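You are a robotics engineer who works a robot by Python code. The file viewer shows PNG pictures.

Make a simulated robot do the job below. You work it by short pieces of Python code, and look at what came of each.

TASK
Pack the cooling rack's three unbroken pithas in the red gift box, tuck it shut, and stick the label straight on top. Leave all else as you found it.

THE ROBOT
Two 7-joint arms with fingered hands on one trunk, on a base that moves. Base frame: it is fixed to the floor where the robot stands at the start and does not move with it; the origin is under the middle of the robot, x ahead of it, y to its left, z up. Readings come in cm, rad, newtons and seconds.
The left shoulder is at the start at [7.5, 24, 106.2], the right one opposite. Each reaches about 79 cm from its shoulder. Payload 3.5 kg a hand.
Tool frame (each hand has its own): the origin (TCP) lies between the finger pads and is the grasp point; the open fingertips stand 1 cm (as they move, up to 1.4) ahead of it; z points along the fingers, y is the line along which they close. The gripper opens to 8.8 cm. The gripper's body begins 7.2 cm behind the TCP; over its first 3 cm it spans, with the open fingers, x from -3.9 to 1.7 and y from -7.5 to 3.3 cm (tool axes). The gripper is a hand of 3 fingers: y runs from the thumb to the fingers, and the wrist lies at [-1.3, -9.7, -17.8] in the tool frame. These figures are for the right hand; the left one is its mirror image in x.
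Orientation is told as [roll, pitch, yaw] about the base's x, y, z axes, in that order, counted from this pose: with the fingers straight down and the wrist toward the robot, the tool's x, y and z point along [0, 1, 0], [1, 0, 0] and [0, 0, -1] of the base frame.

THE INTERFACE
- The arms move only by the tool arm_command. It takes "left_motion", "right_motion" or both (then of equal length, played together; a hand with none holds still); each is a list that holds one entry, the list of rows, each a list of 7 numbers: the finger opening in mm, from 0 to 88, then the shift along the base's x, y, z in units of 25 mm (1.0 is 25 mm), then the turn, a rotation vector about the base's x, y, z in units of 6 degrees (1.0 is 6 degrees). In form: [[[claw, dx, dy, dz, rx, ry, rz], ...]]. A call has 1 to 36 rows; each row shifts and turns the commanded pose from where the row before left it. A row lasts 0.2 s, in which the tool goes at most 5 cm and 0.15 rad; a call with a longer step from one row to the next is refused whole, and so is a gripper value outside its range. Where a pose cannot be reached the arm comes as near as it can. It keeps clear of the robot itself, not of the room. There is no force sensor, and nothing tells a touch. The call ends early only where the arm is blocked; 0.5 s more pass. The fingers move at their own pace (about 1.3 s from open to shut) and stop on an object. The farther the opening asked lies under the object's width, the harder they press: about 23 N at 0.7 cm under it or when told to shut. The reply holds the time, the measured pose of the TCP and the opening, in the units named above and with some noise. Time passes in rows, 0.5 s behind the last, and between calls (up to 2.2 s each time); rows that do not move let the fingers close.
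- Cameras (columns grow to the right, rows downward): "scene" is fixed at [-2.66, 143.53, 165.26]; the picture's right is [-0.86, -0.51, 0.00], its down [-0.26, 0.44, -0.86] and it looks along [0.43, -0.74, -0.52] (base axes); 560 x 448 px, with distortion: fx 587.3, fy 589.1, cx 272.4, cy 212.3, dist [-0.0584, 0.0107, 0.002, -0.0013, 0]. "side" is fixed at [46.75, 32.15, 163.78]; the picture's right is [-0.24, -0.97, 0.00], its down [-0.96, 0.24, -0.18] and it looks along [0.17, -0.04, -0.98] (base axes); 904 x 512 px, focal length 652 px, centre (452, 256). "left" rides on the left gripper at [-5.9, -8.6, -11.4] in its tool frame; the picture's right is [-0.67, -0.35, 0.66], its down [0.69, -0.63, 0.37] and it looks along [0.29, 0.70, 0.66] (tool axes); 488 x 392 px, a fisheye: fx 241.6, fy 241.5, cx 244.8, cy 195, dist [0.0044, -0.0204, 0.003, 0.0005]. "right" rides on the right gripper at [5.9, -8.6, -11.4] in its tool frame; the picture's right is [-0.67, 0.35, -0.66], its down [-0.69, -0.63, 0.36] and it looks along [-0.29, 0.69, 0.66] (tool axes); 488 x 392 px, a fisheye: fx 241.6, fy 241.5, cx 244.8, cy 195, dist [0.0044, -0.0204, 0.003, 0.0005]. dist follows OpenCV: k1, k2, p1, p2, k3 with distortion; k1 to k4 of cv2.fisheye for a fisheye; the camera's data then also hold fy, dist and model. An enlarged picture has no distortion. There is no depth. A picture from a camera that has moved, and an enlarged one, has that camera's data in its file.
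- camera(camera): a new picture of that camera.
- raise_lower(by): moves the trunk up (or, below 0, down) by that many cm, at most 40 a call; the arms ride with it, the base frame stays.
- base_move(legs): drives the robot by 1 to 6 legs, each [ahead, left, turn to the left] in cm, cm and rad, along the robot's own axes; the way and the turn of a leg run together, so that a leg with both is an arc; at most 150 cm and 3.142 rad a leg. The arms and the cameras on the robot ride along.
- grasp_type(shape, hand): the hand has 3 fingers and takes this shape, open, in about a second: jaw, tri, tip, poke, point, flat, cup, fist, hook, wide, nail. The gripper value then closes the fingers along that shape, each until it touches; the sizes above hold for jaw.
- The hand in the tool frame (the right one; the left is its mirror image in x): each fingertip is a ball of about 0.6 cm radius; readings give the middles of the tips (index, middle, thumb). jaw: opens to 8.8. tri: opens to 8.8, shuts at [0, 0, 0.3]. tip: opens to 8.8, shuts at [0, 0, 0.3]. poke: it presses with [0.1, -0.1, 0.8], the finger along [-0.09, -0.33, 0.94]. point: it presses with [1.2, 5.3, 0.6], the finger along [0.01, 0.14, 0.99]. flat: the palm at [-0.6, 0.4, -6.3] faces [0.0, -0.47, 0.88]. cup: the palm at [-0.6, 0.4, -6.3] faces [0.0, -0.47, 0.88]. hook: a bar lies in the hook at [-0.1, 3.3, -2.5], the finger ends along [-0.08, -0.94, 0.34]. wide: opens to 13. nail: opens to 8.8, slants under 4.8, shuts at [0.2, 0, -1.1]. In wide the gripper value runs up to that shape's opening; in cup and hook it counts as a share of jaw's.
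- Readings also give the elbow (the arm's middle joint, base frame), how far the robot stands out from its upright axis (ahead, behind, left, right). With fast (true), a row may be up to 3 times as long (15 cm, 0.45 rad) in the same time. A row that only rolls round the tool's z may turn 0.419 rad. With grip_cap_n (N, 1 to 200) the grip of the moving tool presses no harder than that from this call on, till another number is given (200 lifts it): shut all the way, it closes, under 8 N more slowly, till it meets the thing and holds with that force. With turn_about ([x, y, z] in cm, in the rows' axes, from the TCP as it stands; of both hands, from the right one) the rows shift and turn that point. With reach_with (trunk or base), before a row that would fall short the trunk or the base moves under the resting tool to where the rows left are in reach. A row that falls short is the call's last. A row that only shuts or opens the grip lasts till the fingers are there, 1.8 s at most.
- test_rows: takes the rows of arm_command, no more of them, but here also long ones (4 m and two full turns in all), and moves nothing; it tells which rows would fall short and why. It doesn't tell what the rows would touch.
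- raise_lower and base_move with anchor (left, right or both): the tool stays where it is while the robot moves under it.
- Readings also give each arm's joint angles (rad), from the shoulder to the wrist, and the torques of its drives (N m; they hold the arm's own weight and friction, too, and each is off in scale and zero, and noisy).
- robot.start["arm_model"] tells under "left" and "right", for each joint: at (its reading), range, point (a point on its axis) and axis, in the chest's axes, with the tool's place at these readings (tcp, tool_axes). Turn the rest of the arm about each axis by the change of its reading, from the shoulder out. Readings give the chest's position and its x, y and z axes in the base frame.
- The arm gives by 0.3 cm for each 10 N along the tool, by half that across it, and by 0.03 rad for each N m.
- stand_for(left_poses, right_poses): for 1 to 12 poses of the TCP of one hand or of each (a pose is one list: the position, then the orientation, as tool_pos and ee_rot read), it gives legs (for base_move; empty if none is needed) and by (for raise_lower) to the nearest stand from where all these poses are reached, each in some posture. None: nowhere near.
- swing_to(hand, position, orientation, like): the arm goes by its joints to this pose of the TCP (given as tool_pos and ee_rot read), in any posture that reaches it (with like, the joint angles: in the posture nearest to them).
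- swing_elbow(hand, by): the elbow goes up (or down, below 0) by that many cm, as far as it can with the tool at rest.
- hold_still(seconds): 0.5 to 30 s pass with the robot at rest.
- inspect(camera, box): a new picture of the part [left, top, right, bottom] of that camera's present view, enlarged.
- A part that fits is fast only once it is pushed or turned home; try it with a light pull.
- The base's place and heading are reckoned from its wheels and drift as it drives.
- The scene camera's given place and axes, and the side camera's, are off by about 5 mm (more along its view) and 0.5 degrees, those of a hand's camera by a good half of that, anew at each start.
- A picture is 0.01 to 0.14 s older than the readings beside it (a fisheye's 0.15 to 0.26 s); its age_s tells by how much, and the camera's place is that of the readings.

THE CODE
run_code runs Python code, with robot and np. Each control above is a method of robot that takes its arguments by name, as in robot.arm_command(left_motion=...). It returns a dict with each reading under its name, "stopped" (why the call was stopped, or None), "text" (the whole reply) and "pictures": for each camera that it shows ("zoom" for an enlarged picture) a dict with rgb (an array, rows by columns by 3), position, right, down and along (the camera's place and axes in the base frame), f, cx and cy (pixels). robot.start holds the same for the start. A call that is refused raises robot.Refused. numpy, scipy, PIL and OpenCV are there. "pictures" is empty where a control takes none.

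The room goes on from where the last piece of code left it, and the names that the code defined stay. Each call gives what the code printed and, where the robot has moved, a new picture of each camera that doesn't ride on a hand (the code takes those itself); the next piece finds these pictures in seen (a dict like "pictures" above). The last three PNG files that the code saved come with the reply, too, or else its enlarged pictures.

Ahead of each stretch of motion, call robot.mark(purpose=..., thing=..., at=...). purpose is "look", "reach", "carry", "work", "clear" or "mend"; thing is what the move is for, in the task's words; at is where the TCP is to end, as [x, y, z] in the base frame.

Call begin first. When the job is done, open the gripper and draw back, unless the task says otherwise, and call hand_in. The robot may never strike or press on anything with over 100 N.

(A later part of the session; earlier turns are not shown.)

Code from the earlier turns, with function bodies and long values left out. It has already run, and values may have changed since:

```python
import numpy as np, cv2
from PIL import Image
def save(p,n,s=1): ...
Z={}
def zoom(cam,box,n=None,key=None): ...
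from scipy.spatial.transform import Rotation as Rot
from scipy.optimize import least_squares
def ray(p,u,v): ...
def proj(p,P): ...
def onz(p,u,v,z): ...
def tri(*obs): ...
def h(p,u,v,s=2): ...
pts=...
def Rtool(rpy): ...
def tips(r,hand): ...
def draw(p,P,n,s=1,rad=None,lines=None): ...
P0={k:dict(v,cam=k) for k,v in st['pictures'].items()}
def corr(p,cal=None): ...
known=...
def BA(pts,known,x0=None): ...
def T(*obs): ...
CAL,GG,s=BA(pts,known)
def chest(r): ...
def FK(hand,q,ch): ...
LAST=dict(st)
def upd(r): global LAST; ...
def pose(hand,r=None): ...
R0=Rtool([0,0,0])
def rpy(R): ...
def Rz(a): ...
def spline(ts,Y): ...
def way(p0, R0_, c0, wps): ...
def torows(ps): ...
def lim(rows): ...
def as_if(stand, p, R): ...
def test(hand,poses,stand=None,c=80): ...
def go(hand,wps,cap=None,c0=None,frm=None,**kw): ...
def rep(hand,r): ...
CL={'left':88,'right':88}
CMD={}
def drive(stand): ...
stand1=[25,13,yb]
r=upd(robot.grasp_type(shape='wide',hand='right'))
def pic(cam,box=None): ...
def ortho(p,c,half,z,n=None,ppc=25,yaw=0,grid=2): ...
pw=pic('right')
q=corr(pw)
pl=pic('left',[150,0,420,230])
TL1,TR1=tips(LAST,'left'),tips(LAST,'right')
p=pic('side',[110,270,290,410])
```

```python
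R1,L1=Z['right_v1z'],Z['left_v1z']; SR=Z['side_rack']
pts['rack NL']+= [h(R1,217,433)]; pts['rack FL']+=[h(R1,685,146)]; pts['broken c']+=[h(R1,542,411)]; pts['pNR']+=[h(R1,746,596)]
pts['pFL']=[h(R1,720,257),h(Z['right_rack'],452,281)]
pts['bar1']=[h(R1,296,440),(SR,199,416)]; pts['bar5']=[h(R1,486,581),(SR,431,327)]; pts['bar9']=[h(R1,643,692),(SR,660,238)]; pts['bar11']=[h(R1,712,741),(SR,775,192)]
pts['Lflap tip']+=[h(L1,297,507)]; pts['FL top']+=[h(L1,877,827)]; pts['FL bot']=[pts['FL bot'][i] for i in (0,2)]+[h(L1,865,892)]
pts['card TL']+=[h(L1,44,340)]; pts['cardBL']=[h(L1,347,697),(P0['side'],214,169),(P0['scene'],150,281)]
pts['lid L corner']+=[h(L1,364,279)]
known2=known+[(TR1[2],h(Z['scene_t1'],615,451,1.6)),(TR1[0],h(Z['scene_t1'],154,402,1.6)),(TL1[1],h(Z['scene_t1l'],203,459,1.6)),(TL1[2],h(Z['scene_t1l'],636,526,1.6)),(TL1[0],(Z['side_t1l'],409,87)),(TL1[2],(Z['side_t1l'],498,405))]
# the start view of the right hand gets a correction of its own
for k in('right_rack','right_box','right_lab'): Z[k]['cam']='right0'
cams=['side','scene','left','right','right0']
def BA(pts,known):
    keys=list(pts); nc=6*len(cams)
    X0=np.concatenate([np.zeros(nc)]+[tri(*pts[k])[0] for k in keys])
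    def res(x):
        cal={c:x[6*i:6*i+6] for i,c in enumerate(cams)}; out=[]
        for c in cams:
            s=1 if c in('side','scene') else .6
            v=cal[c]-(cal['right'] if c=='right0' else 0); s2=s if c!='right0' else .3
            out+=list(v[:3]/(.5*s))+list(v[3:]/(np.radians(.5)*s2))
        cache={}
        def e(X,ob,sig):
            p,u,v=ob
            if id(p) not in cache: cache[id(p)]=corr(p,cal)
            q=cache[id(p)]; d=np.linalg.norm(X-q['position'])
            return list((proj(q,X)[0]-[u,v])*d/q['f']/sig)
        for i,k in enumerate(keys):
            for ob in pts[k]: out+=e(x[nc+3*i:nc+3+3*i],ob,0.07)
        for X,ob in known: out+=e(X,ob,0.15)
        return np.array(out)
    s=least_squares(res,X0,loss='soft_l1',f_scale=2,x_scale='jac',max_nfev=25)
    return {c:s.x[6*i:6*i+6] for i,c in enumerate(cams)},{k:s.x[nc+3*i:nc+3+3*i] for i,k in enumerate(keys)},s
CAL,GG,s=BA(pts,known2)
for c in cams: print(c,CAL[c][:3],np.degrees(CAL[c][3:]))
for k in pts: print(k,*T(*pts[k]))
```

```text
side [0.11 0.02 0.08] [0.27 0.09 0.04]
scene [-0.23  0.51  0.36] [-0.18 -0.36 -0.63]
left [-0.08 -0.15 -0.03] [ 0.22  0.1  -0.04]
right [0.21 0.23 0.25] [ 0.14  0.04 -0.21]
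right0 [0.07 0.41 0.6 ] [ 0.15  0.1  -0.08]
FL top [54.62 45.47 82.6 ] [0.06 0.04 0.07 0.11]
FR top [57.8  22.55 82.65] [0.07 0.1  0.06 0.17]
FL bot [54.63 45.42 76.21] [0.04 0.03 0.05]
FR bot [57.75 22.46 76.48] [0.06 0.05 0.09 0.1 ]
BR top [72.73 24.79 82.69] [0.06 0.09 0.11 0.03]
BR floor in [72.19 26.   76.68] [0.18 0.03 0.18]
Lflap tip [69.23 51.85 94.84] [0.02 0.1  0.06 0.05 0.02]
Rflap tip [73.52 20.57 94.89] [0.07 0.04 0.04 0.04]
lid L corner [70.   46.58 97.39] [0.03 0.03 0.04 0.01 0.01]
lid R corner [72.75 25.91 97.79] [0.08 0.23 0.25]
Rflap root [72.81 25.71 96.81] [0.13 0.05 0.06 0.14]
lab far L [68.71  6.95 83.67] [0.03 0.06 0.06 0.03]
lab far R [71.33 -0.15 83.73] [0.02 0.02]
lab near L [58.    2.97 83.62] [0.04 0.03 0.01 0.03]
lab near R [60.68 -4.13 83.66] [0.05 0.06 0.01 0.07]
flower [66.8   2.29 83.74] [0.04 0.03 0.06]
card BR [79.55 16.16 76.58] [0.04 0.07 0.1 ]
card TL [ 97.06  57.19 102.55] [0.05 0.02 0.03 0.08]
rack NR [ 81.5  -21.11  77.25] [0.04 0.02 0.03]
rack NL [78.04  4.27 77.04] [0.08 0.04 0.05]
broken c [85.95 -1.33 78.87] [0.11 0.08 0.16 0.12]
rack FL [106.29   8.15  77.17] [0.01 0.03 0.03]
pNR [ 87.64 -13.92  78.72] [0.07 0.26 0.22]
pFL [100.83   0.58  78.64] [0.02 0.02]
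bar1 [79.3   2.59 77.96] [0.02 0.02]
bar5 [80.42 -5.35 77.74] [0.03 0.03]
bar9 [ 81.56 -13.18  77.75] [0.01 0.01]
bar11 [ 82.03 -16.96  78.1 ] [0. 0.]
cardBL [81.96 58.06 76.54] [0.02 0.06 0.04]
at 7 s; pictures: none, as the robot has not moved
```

```python
def outline(p,c,z=78.45,half=6,ppc=40):
    im=ortho(corr(p),c,half,z,ppc=ppc,grid=0); hsv=cv2.cvtColor(im,cv2.COLOR_RGB2HSV)
    m=((hsv[...,0]>8)&(hsv[...,0]<28)&(hsv[...,1]>130)&(hsv[...,2]>95)).astype(np.uint8)
    m=cv2.morphologyEx(m,cv2.MORPH_OPEN,np.ones((5,5)));cs,_=cv2.findContours(m,cv2.RETR_EXTERNAL,cv2.CHAIN_APPROX_NONE)
    k=max(cs,key=cv2.contourArea); M=cv2.moments(k); cc=np.array([c[0]+half-M['m01']/M['m00']/ppc,c[1]+half-M['m10']/M['m00']/ppc])
    xy=np.stack([c[0]+half-k[:,0,1]/ppc,c[1]+half-k[:,0,0]/ppc],1); cv2.drawContours(im,[k],-1,(0,255,0),1)
    return cc,xy,im
ims=[];PI={}
for n,c in dict(NR=(87.6,-13.8),FR=(101.3,-11.8),FL=(100.7,.5)).items():
    cc,xy,im=outline(R1,c); ims.append(im); PI[n]=(cc,xy); print(n,cc)
    for a in range(-30,50,5):
        d=np.array([np.cos(np.radians(a)),np.sin(np.radians(a))]); e=np.array([-d[1],d[0]]); s_=(xy-cc)@d; t_=(xy-cc)@e
        def ext(t0,sg):
            m=np.abs(t_-t0)<.6; return np.max(sg*s_[m]+np.sqrt(.36-(t_[m]-t0)**2))-.6
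        print('  ',a,np.array([ext(.65,1),ext(-.75,1),ext(.1,-1)]),end='|' if a%20!=5 else '\n')
Image.fromarray(np.hstack(ims)).save('a.png')
```

```text
NR [ 87.69 -13.61]
   -30 [4.41 4.02 4.66]|   -25 [4.32 4.22 4.77]|   -20 [4.4  4.4  4.87]|   -15 [4.36 4.4  4.85]
   -10 [4.27 4.32 4.81]|   -5 [4.4  4.37 4.6 ]|   0 [4.58 4.36 4.36]|   5 [4.65 4.28 4.11]
   10 [4.66 4.38 4.08]|   15 [4.51 4.56 4.17]|   20 [4.38 4.63 4.2 ]|   25 [4.18 4.65 4.19]
   30 [3.82 4.51 4.21]|   35 [3.72 4.4  4.19]|   40 [3.84 4.25 4.09]|   45 [3.92 4.   3.85]
FR [101.58 -11.82]
   -30 [4.31 4.34 4.77]|   -25 [4.16 4.3  4.84]|   -20 [3.93 4.32 4.79]|   -15 [4.08 4.31 4.61]
   -10 [4.34 4.2  4.31]|   -5 [4.46 4.   4.09]|   0 [4.46 4.01 4.29]|   5 [4.26 4.25 4.49]
   10 [4.33 4.43 4.47]|   15 [4.38 4.46 4.39]|   20 [4.49 4.32 4.26]|   25 [4.32 4.29 4.04]
   30 [4.07 4.34 3.85]|   35 [3.99 4.48 3.7 ]|   40 [4.06 4.36 3.83]|   45 [4.13 4.15 3.89]
FL [100.73   0.72]
   -30 [4.08 4.32 4.69]|   -25 [4.4  4.15 4.59]|   -20 [4.76 3.89 4.29]|   -15 [4.9  3.89 4.16]
   -10 [4.88 4.29 4.19]|   -5 [4.75 4.75 4.23]|   0 [4.69 4.89 4.21]|   5 [4.52 4.86 4.17]
   10 [4.51 4.74 4.11]|   15 [4.22 4.68 4.  ]|   20 [4.41 4.51 4.08]|   25 [4.6  4.51 4.24]
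   30 [4.73 4.28 4.45]|   35 [4.69 4.34 4.55]|   40 [4.54 4.57 4.65]|   45 [4.06 4.72 4.73]
at 7 s; pictures: a.png
```

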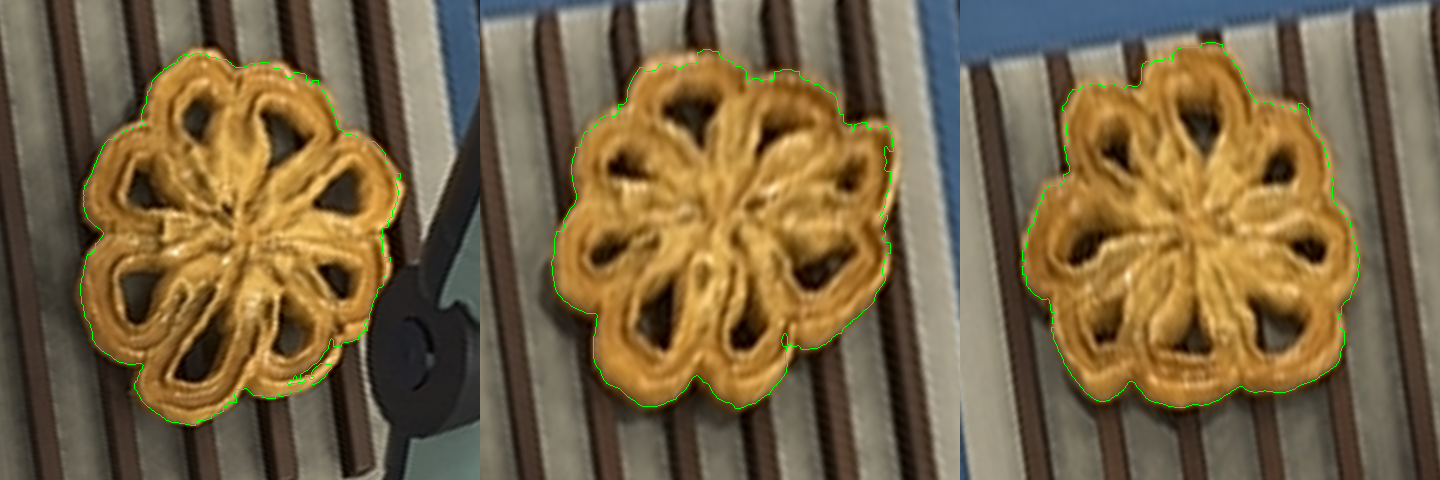

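```python
Rg=Rz(np.radians(6))@R0; g=np.array([87.9,-13.58,78.6])
robot.mark(purpose='reach',thing='first unbroken pitha on the cooling rack',at=list(g))
r=go('right',[(g+[0,0,2.6],Rg,106,8)]); print(r['right_fingertips'])
p=pic('right',[130,130,340,340]); draw(corr(p),np.vstack([tips(LAST,'right'),tips(LAST,'right')-[0,0,2.6]]),'a.png',2,.6); Z['right_v2']=p
cc,xy,im=outline(p,g); print(cc)
ortho(corr(p),g,7,78.45,'b.png',ppc=50,grid=1,yaw=np.radians(6))
q=pic('scene',[235,130,315,190]); draw(corr(q),tips(LAST,'right'),'c.png',1.6,.6)
```

```text
right stopped None pos [ 88.   -13.57  81.42] err [0.1  0.01 0.22] roterr [-0.06 -0.01 -0.16] w 10.86 q [ 1.9   1.45 -2.08  1.8  -2.29  0.64 -2.09]
[[0.51, 5.61, -0.18], [-0.85, 5.78, -0.28], [0.08, -5.57, -0.23]]
[ 88.91 -14.01]
at 9 s; pictures: scene, side, a.png, b.png, c.png
```

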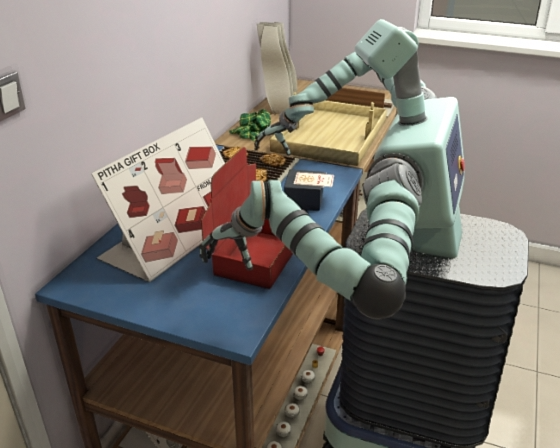

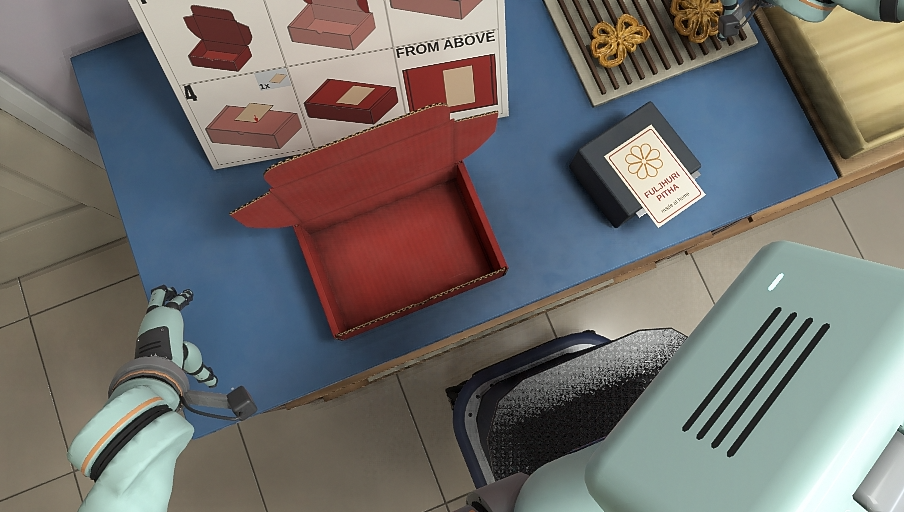

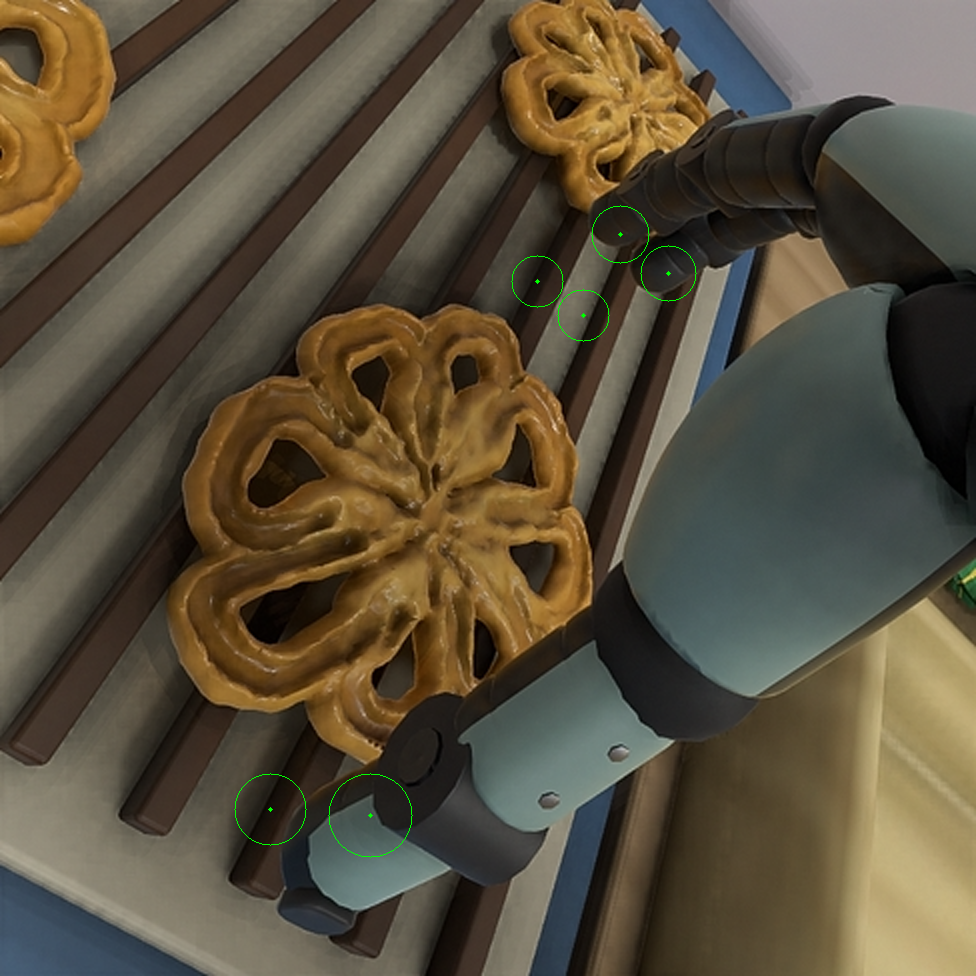

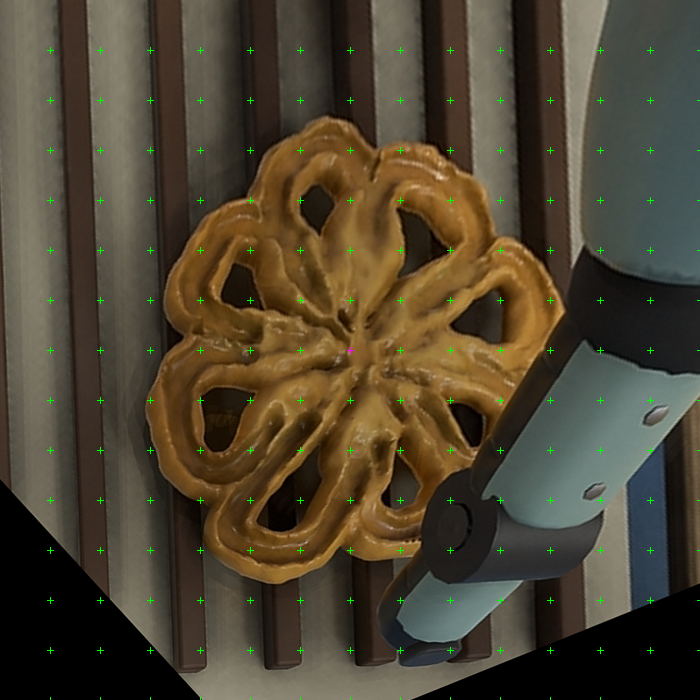

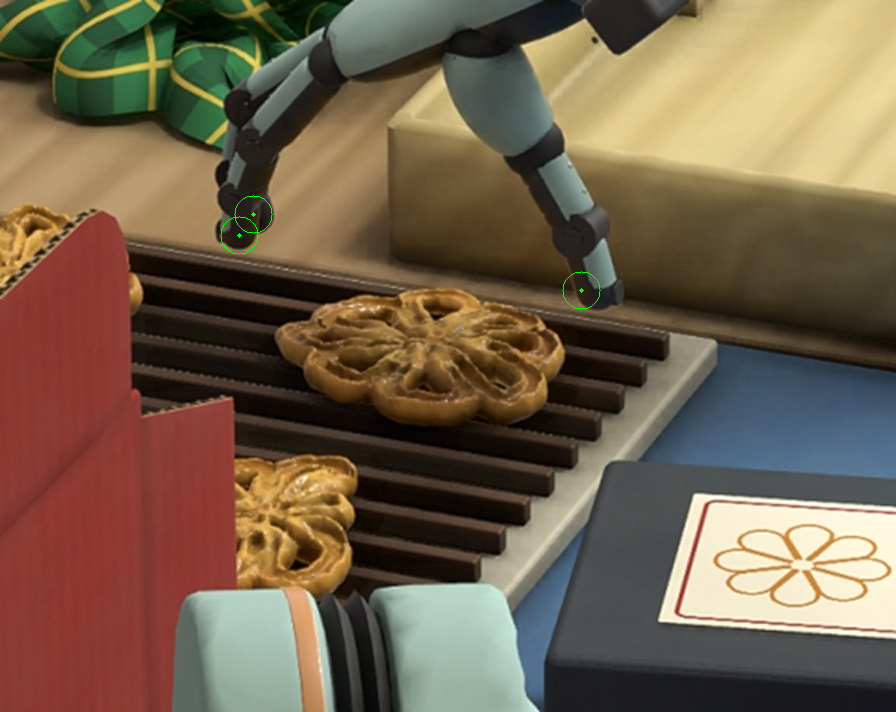

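```python
g=np.array([87.9,-13.7,78.62])
r=go('right',[(g,Rg,102,4)],cap=4)
def grip(hand,c,cap=None):
    kw={'grip_cap_n':cap} if cap else {}
    r=upd(robot.arm_command(**{hand+'_motion':[[[c,0,0,0,0,0,0]]]},**kw)); CL[hand]=c
    print('grip',r['stopped'],r[hand+'_width'],r[hand+'_fingertips'],r[hand+'_tool_pos']); return r
r=grip('right',0,4)
p=pic('right',[130,130,340,340]); draw(corr(p),tips(LAST,'right'),'a.png',2,.6)
q=pic('scene',[235,130,315,190]); draw(corr(q),tips(LAST,'right'),'c.png',1.6,.6)
```

```text
right stopped None pos [ 87.91 -13.61  78.48] err [ 0.01  0.09 -0.14] roterr [-0.06 -0.01 -0.16] w 10.15 q [ 1.81  1.41 -2.07  1.77 -2.4   0.6  -1.98]
grip None 8.79 [[0.53, 4.69, 0.3], [-0.91, 5.15, 0.27], [0.01, -5.12, 0.14]] [87.84, -13.73, 78.62]
at 12 s; pictures: scene, side, a.png, c.png
```

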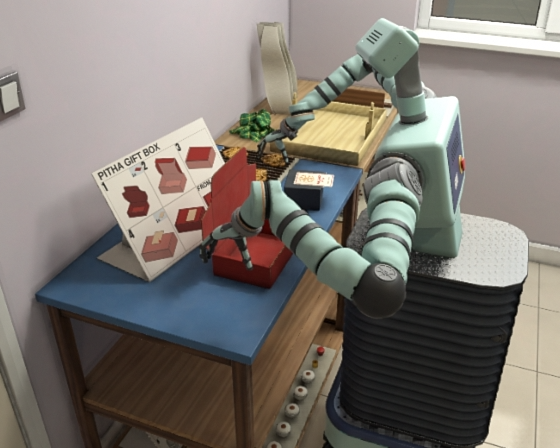

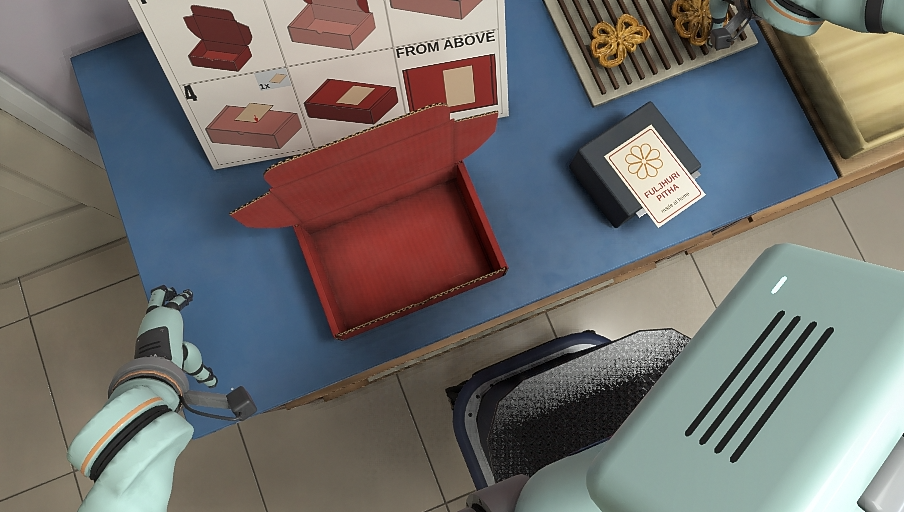

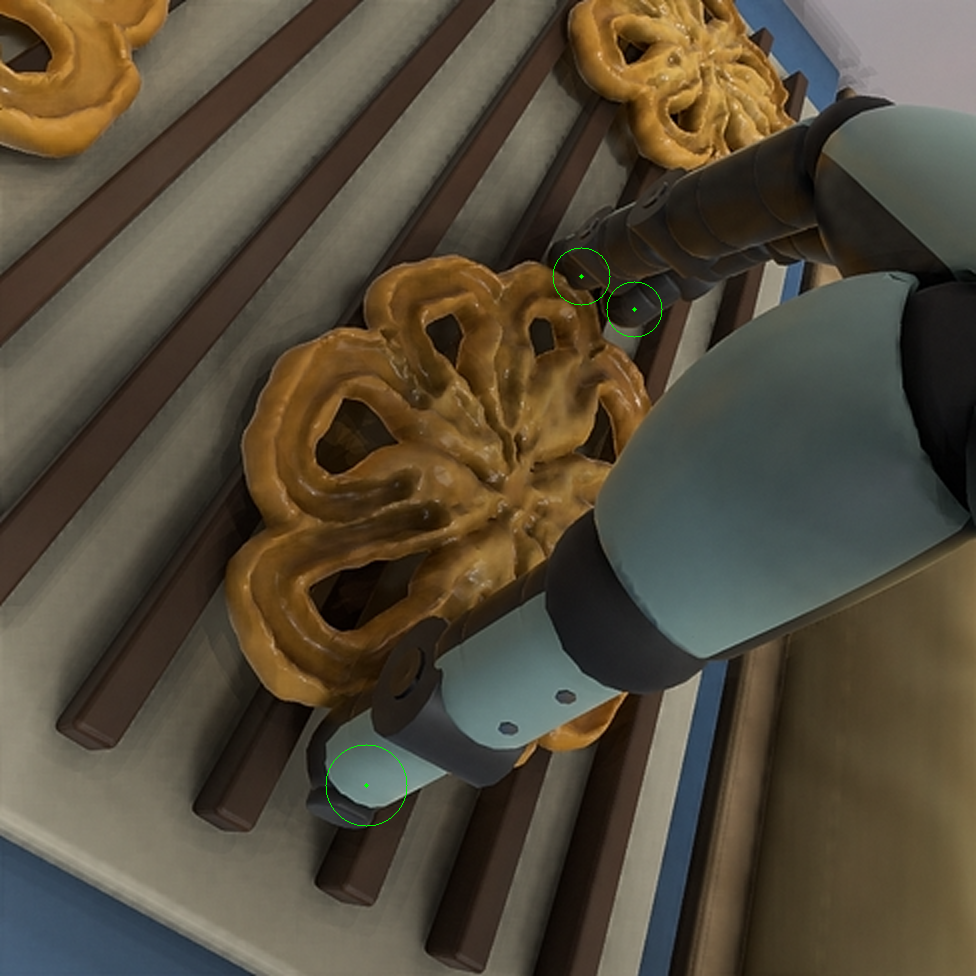

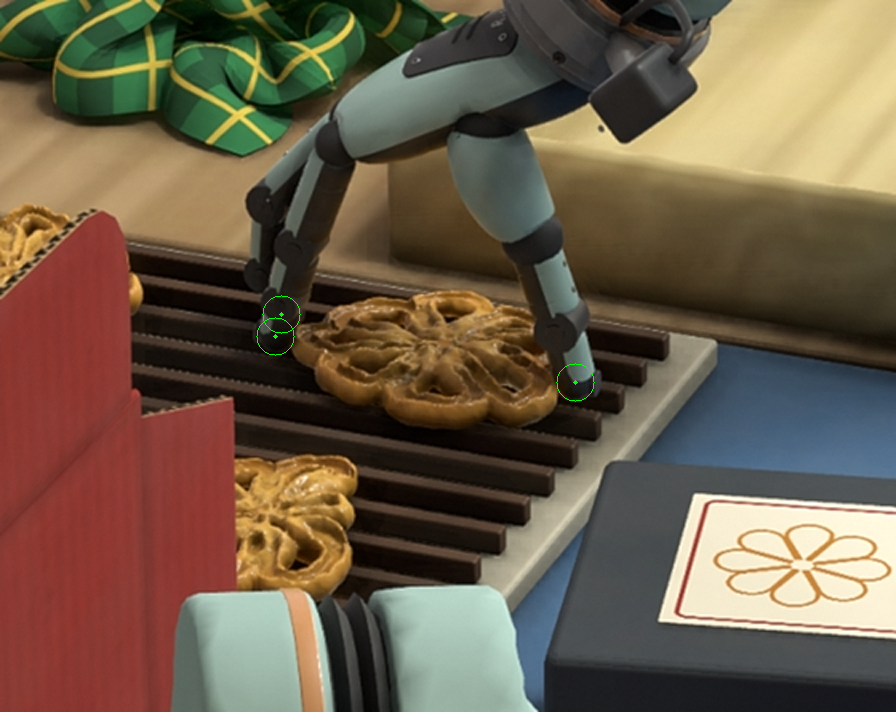

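```python
robot.mark(purpose='carry',thing='first pitha into the red gift box',at=[63,39.7,77.4])
p0,_=pose('right')
r=go('right',[(p0+[0,0,3],Rg,0,6)],c0=0); print(r['right_fingertips'])
p=pic('right',[130,130,340,340]); draw(corr(p),tips(LAST,'right'),'a.png',2,.6)
q=pic('scene',[235,130,315,190]); draw(corr(q),tips(LAST,'right'),'c.png',1.6,.6)
```

```text
right stopped None pos [ 87.96 -13.75  81.54] err [ 0.12 -0.02 -0.08] roterr [-0.06  0.51  0.3 ] w 7.99 q [ 1.9   1.45 -2.1   1.79 -2.26  0.62 -2.12]
[[0.58, 4.53, 0.26], [-0.88, 4.77, 0.41], [0.01, -4.73, 0.2]]
at 13 s; pictures: scene, side, a.png, c.png
```

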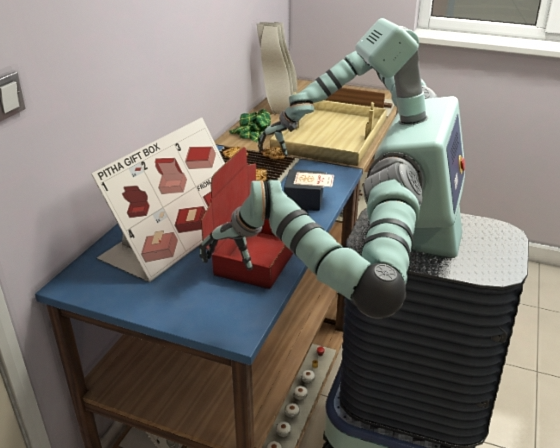

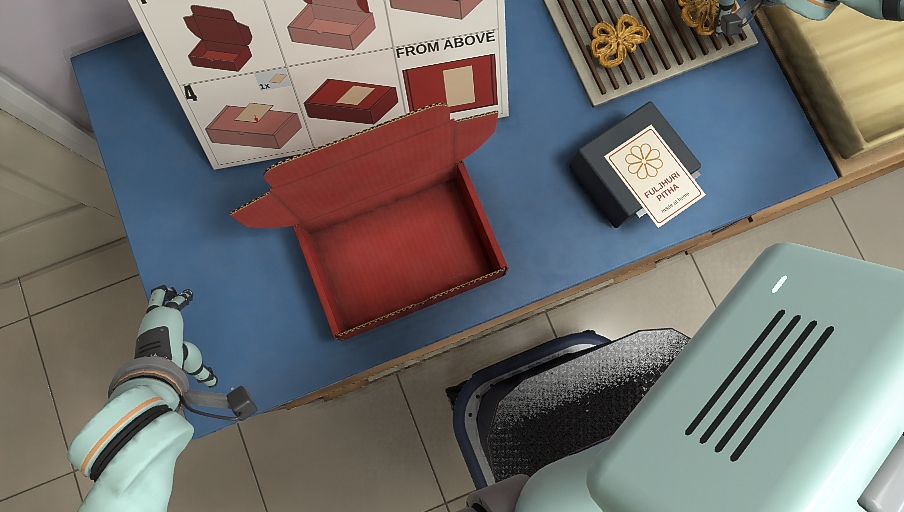

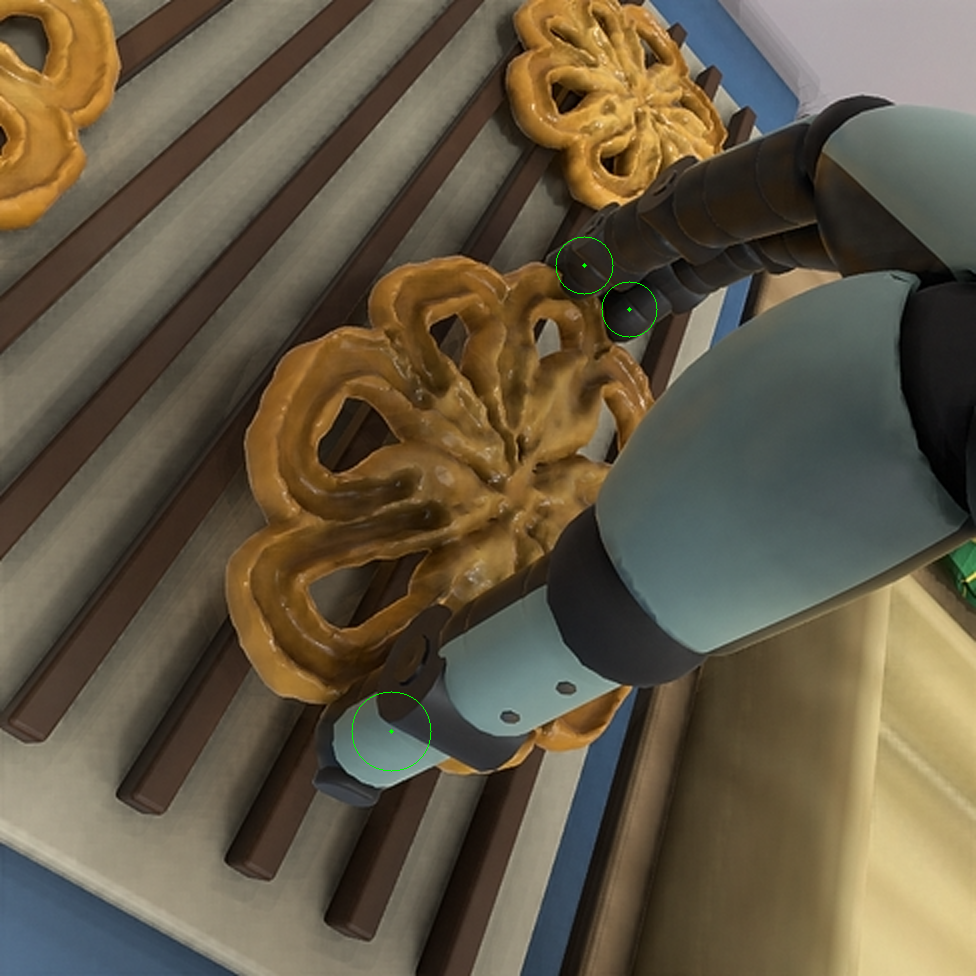

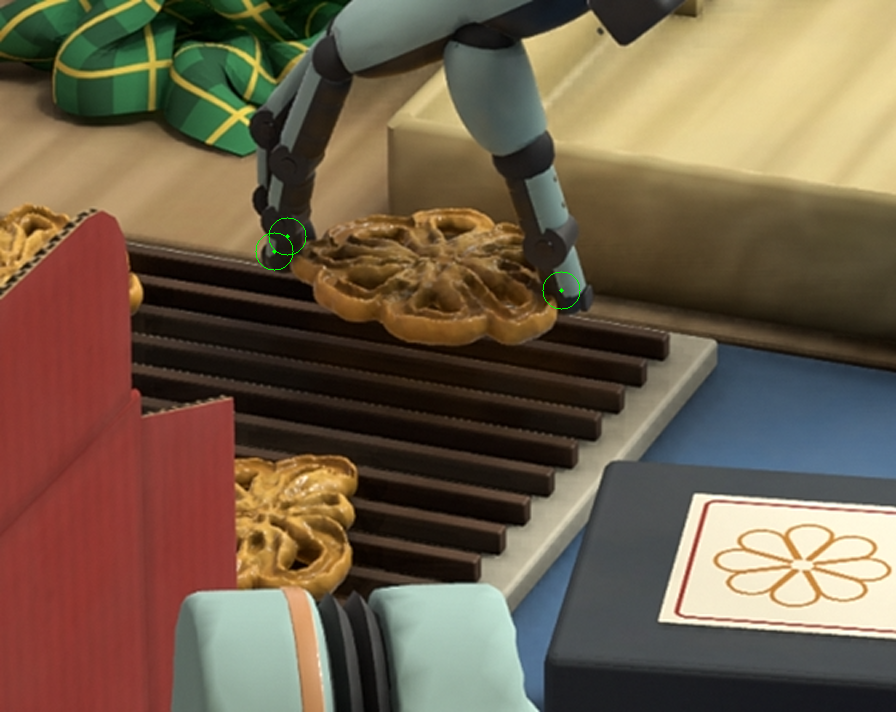

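```python
yb=np.radians(8.1); U=np.array([np.cos(yb),np.sin(yb),0]); Vv=np.array([-np.sin(yb),np.cos(yb),0]); Rd=Rz(yb)@R0
H=np.array([71.16,36.14,0])
def B(a,v,z): return H-a*U+v*Vv+[0,0,z]
def tst(hand,wps,frm=None):
    rows=torows(way(*(frm or pose(hand)),CL[hand],wps)); print(lim(rows),robot.test_rows(**{hand+'_motion':[rows]})['text'].split('\n')[0])
wps=[(np.array([80,-7,88.5]),Rd,0,5),(B(8.5,-22,89),Rd,0,7),(B(8.8,-5,88.5),Rd,0,5),(B(7.8,4.7,84.5),Rd,0,5)]
tst('right',wps); tst('right',wps+[(B(7.8,4.7,77.7),Rd,0,6)])
P=np.array([w[0] for w in way(*pose('right'),0,wps)]); print(np.c_[(H-P)@U,(P-H)@Vv,P[:,2]])
```

```text
(22, np.float64(3.9), np.float64(0.01)) every row is in reach
(28, np.float64(3.9), np.float64(0.01)) every row is in reach
[[ -9.6  -51.76  81.54]
 [ -9.12 -51.27  82.24]
 [ -7.88 -49.99  83.92]
 [ -6.19 -48.17  85.95]
 [ -4.35 -46.07  87.68]
 [ -2.67 -43.96  88.5 ]
 [ -1.   -41.64  88.63]
 [  0.92 -38.83  88.75]
 [  2.92 -35.67  88.84]
 [  4.83 -32.28  88.91]
 [  6.51 -28.79  88.96]
 [  7.79 -25.32  88.99]
 [  8.5  -22.    89.  ]
 [  8.81 -18.58  88.98]
 [  8.98 -14.89  88.91]
 [  9.03 -11.22  88.8 ]
 [  8.97  -7.83  88.67]
 [  8.8   -5.    88.5 ]
 [  8.56  -2.42  87.97]
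 [  8.29   0.19  86.96]
 [  8.05   2.47  85.82]
 [  7.87   4.08  84.89]
 [  7.8    4.7   84.5 ]]
at 13 s; pictures: scene, side
```

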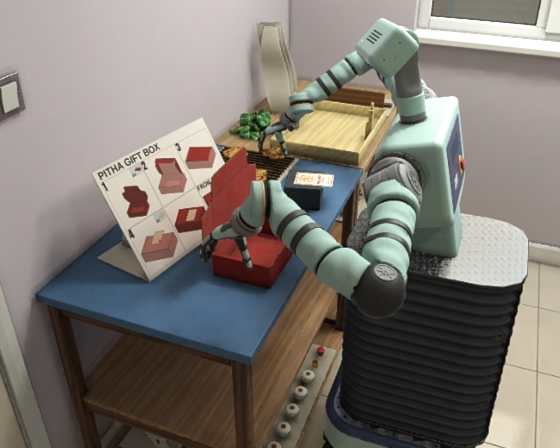

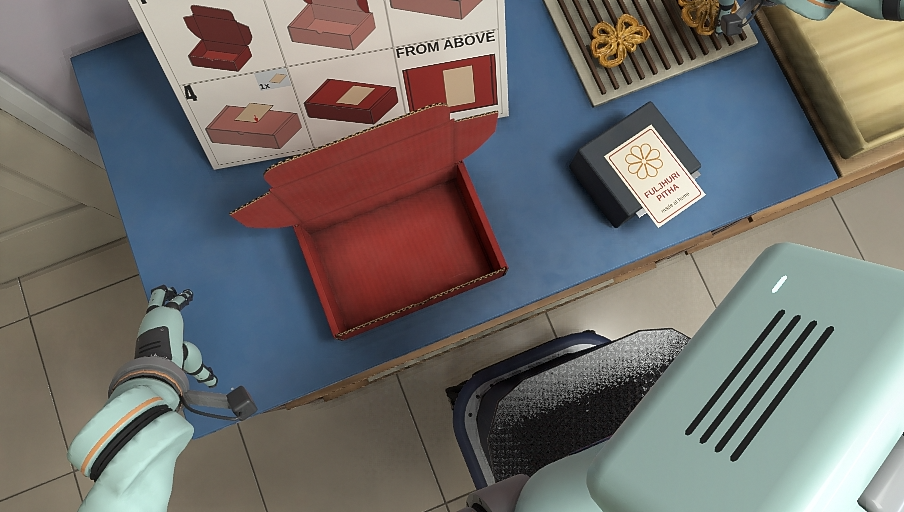

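```python
r=go('right',wps); print(r['right_fingertips'])
def boxlines():
    c=[B(a,v,z) for z in(82.65,76.75) for a,v in((0.15,10.6),(0.15,-10.6),(14.85,-10.6),(14.85,10.6))]
    return [(c[i],c[(i+1)%4]) for i in range(4)]+[(c[4+i],c[4+(i+1)%4]) for i in range(4)]+[(c[i],c[i+4]) for i in range(4)]
p=pic('right'); draw(corr(p),tips(LAST,'right'),'a.png',2,.6,boxlines())
q=pic('side',[250,130,540,350]); draw(corr(q),tips(LAST,'right'),'c.png',1,.6,boxlines())
```

```text
right stopped None pos [62.7  39.82 84.29] err [-0.08  0.13 -0.21] roterr [ 0.19 -0.15  0.09] w 7.86 q [ 2.04 -0.02 -1.54  1.47 -2.62  1.82 -1.72]
[[0.5, 4.45, 0.3], [-0.88, 4.77, 0.41], [0.01, -4.73, 0.2]]
at 19 s; pictures: scene, side, a.png, c.png
```

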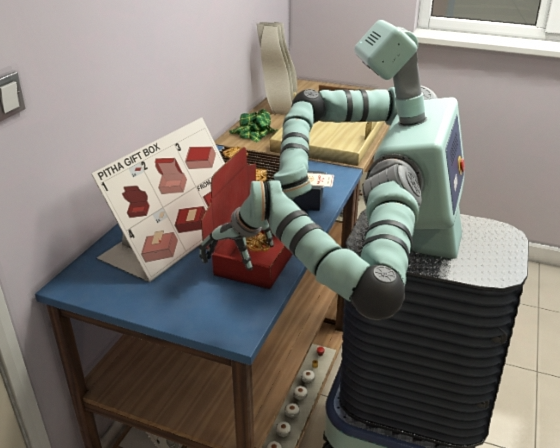

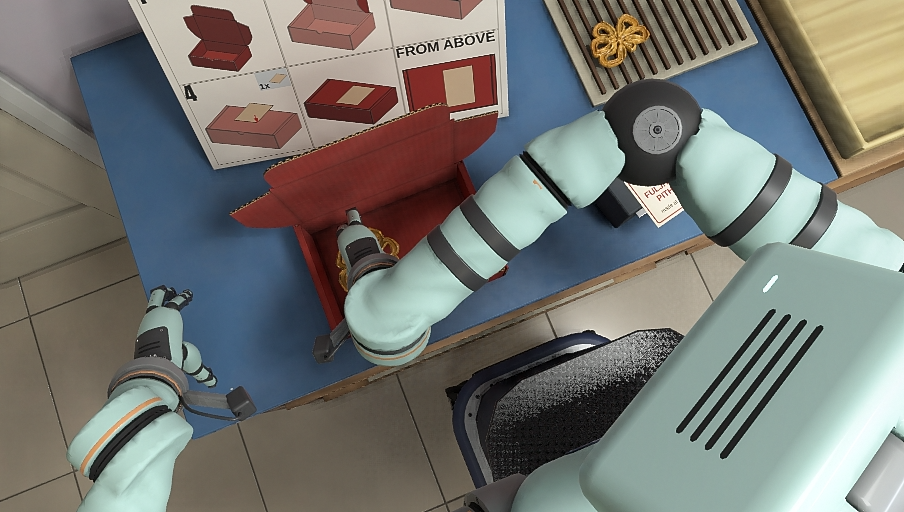

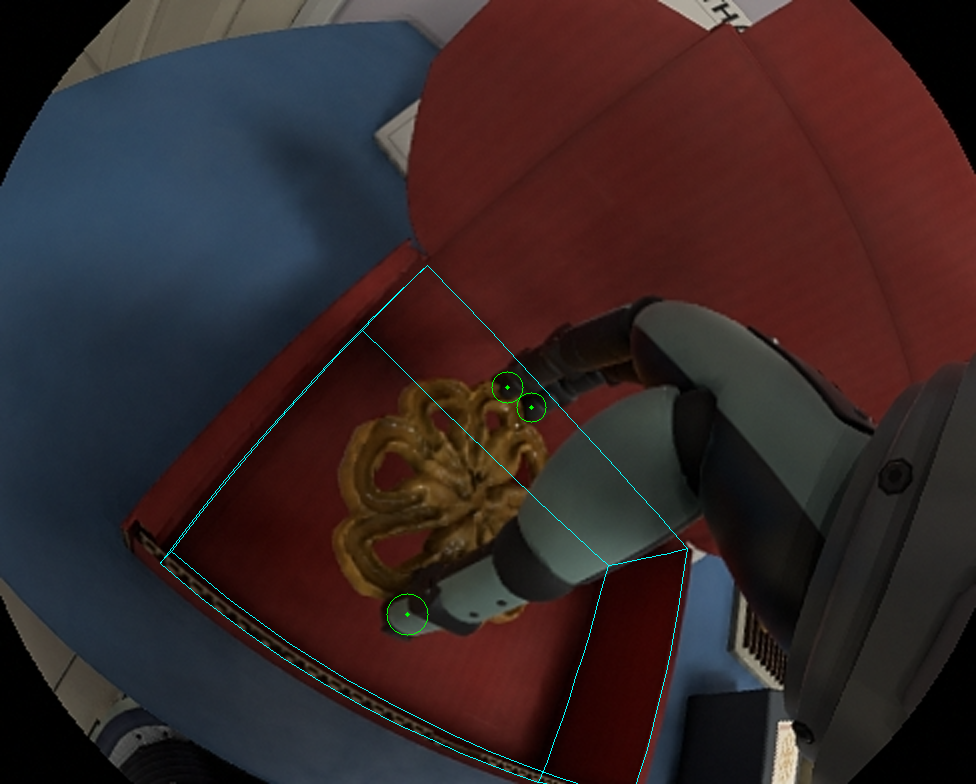

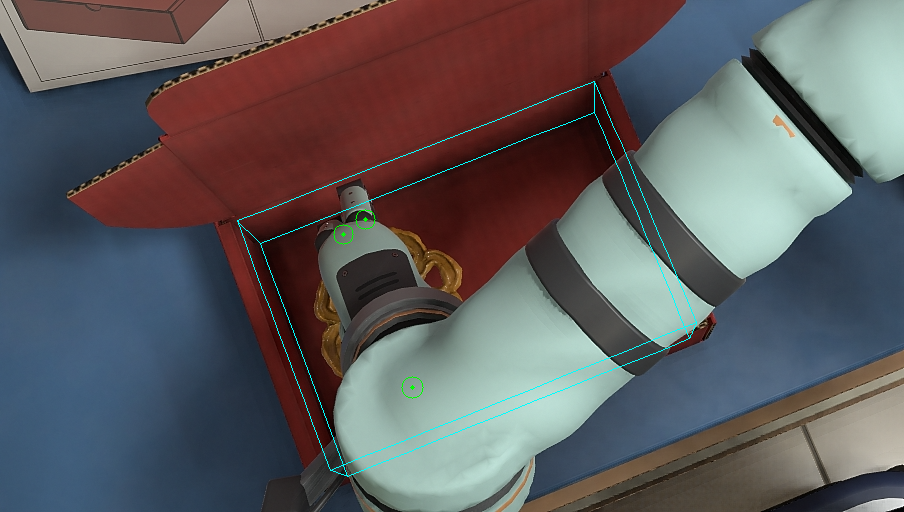

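```python
r=go('right',[(B(7.8,4.7,77.65),Rd,0,7)]); print(r['right_joint torques'])
p=pic('right',[110,110,360,360]); draw(corr(p),tips(LAST,'right'),'a.png',2,.6,boxlines())
```

```text
right stopped None pos [62.86 39.56 77.8 ] err [ 0.08 -0.13  0.15] roterr [ 0.06 -0.05  0.04] w 7.86 q [ 1.94 -0.09 -1.66  1.39 -2.65  1.71 -1.62]
[10.78, 4.94, 4.68, -1.26, -0.57, -0.15, -0.07]
at 21 s; pictures: scene, side, a.png
```

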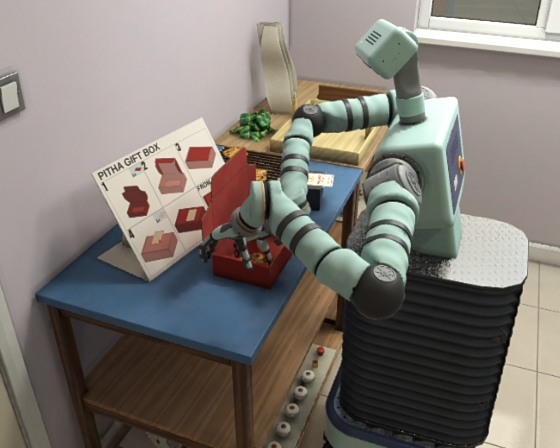

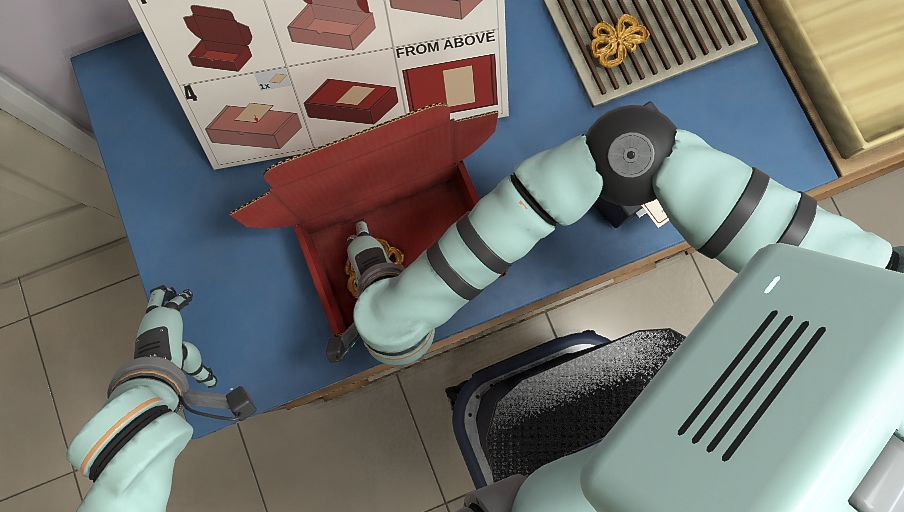

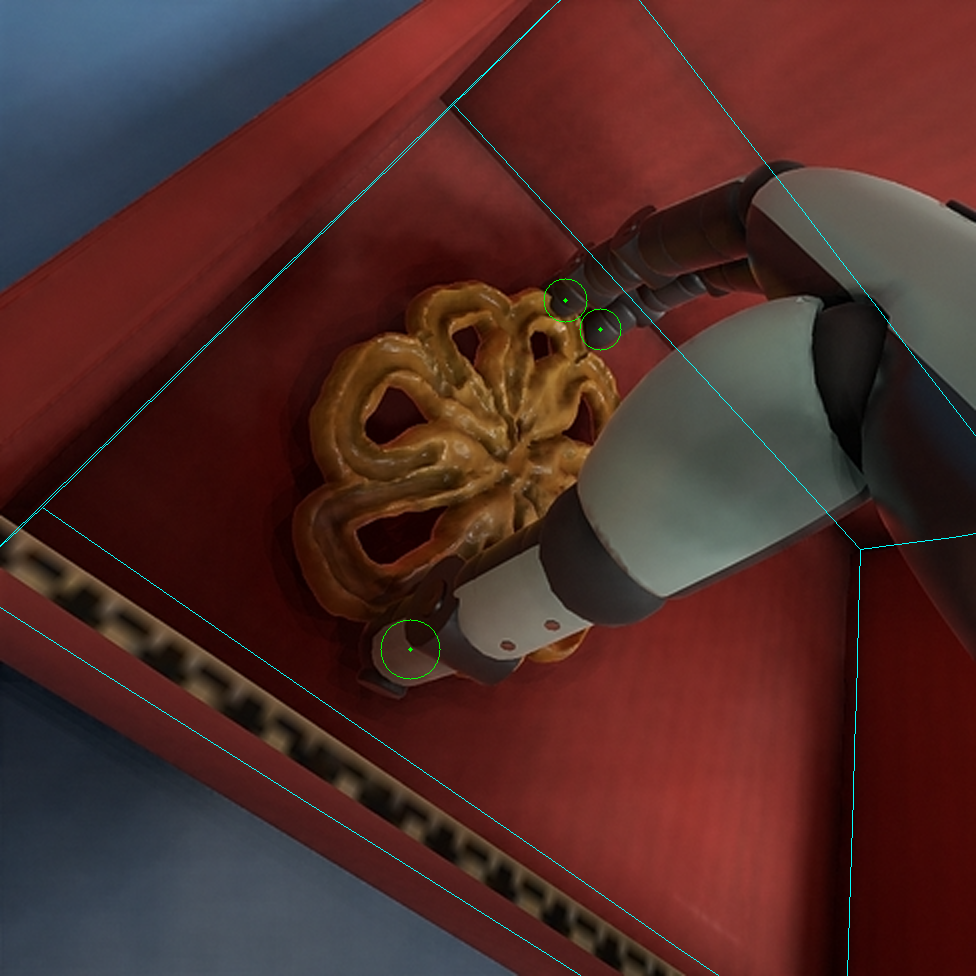

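```python
EST={'right':(CMD['right'][0].copy(),CMD['right'][1]),'left':pose('left')}
def go(hand,wps,cap=None,c0=None,free=True,**kw):
    rows=torows(way(*EST[hand],c0 if c0 is not None else CL[hand],wps)); n,a,b=lim(rows); assert n<=36 and a<5 and b<.15,(n,a,b)
    if cap: kw['grip_cap_n']=cap
    r=upd(robot.arm_command(**{hand+'_motion':[rows]},**kw)); after(hand,wps[-1],r,free); return r
def after(hand,w,r,free=True):
    CL[hand]=w[2]; CMD[hand]=(np.array(w[0],float),w[1]); rep(hand,r); p,R=pose(hand)
    if r['stopped']: EST[hand]=(p,R)
    elif free: EST[hand]=(w[0]+.35*(p-w[0]),Rot.from_rotvec(.35*Rot.from_matrix(R@w[1].T).as_rotvec()).as_matrix()@w[1])
    else: EST[hand]=CMD[hand]
g=np.array([101.55,-11.8,78.7]); Rg=Rz(np.radians(10))@R0
wps=[(B(8.0,4.7,84.5),Rd,96,4),(B(9.5,-4,88.5),Rd,96,4),(B(9,-22,89),Rd,100,5),(np.array([84,-6,89]),Rg,106,6),(g+[0,0,2.8],Rg,106,7)]
tst('right',wps+[(g,Rg,104,4)])
robot.mark(purpose='clear',thing='first pitha in the red gift box',at=list(B(8,4.7,84.5)))
r=grip('right',96)
```

```text
(30, np.float64(5.11), np.float64(0.008)) every row is in reach
grip None 9.35 [[0.48, 4.97, 0.2], [-0.9, 5.39, 0.25], [0.2, -5.38, -0.07]] [62.88, 39.56, 77.82]
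at 23 s; pictures: scene, side
```

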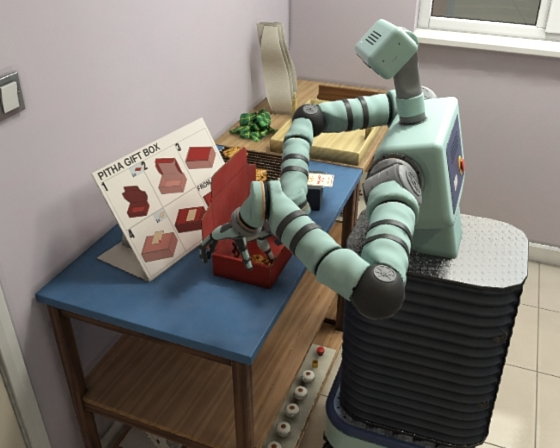

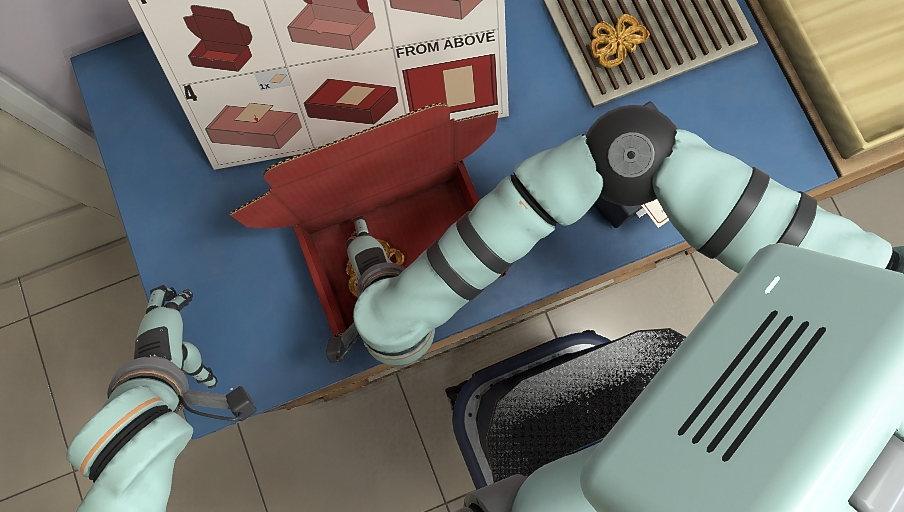

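```python
robot.mark(purpose='reach',thing='second unbroken pitha on the cooling rack',at=list(g))
wps=[(B(8.0,4.7,84.5),Rd,96,4),(B(9.5,-4,88.5),Rd,96,4),(B(9,-22,89),Rd,100,5),(np.array([84,-6,89]),Rg,106,7),(g+[0,0,2.8],Rg,106,8)]
r=go('right',wps)
p=pic('right',[130,130,340,340]); draw(corr(p),np.vstack([tips(LAST,'right'),tips(LAST,'right')-[0,0,2.8]]),'a.png',2,.6)
ortho(corr(p),g,7,78.45,'b.png',ppc=50,grid=1,yaw=np.radians(10))
q=pic('side',[250,130,540,350]); draw(corr(q),tips(LAST,'right'),'c.png',1,.6,boxlines())
```

```text
right stopped None pos [101.62 -11.94  81.5 ] err [ 0.07 -0.14  0.  ] roterr [-0.08 -0.19 -0.37] w 10.14 q [ 1.62  1.07 -1.67  1.01 -1.68  0.7  -2.96]
at 30 s; pictures: scene, side, a.png, b.png, c.png
```

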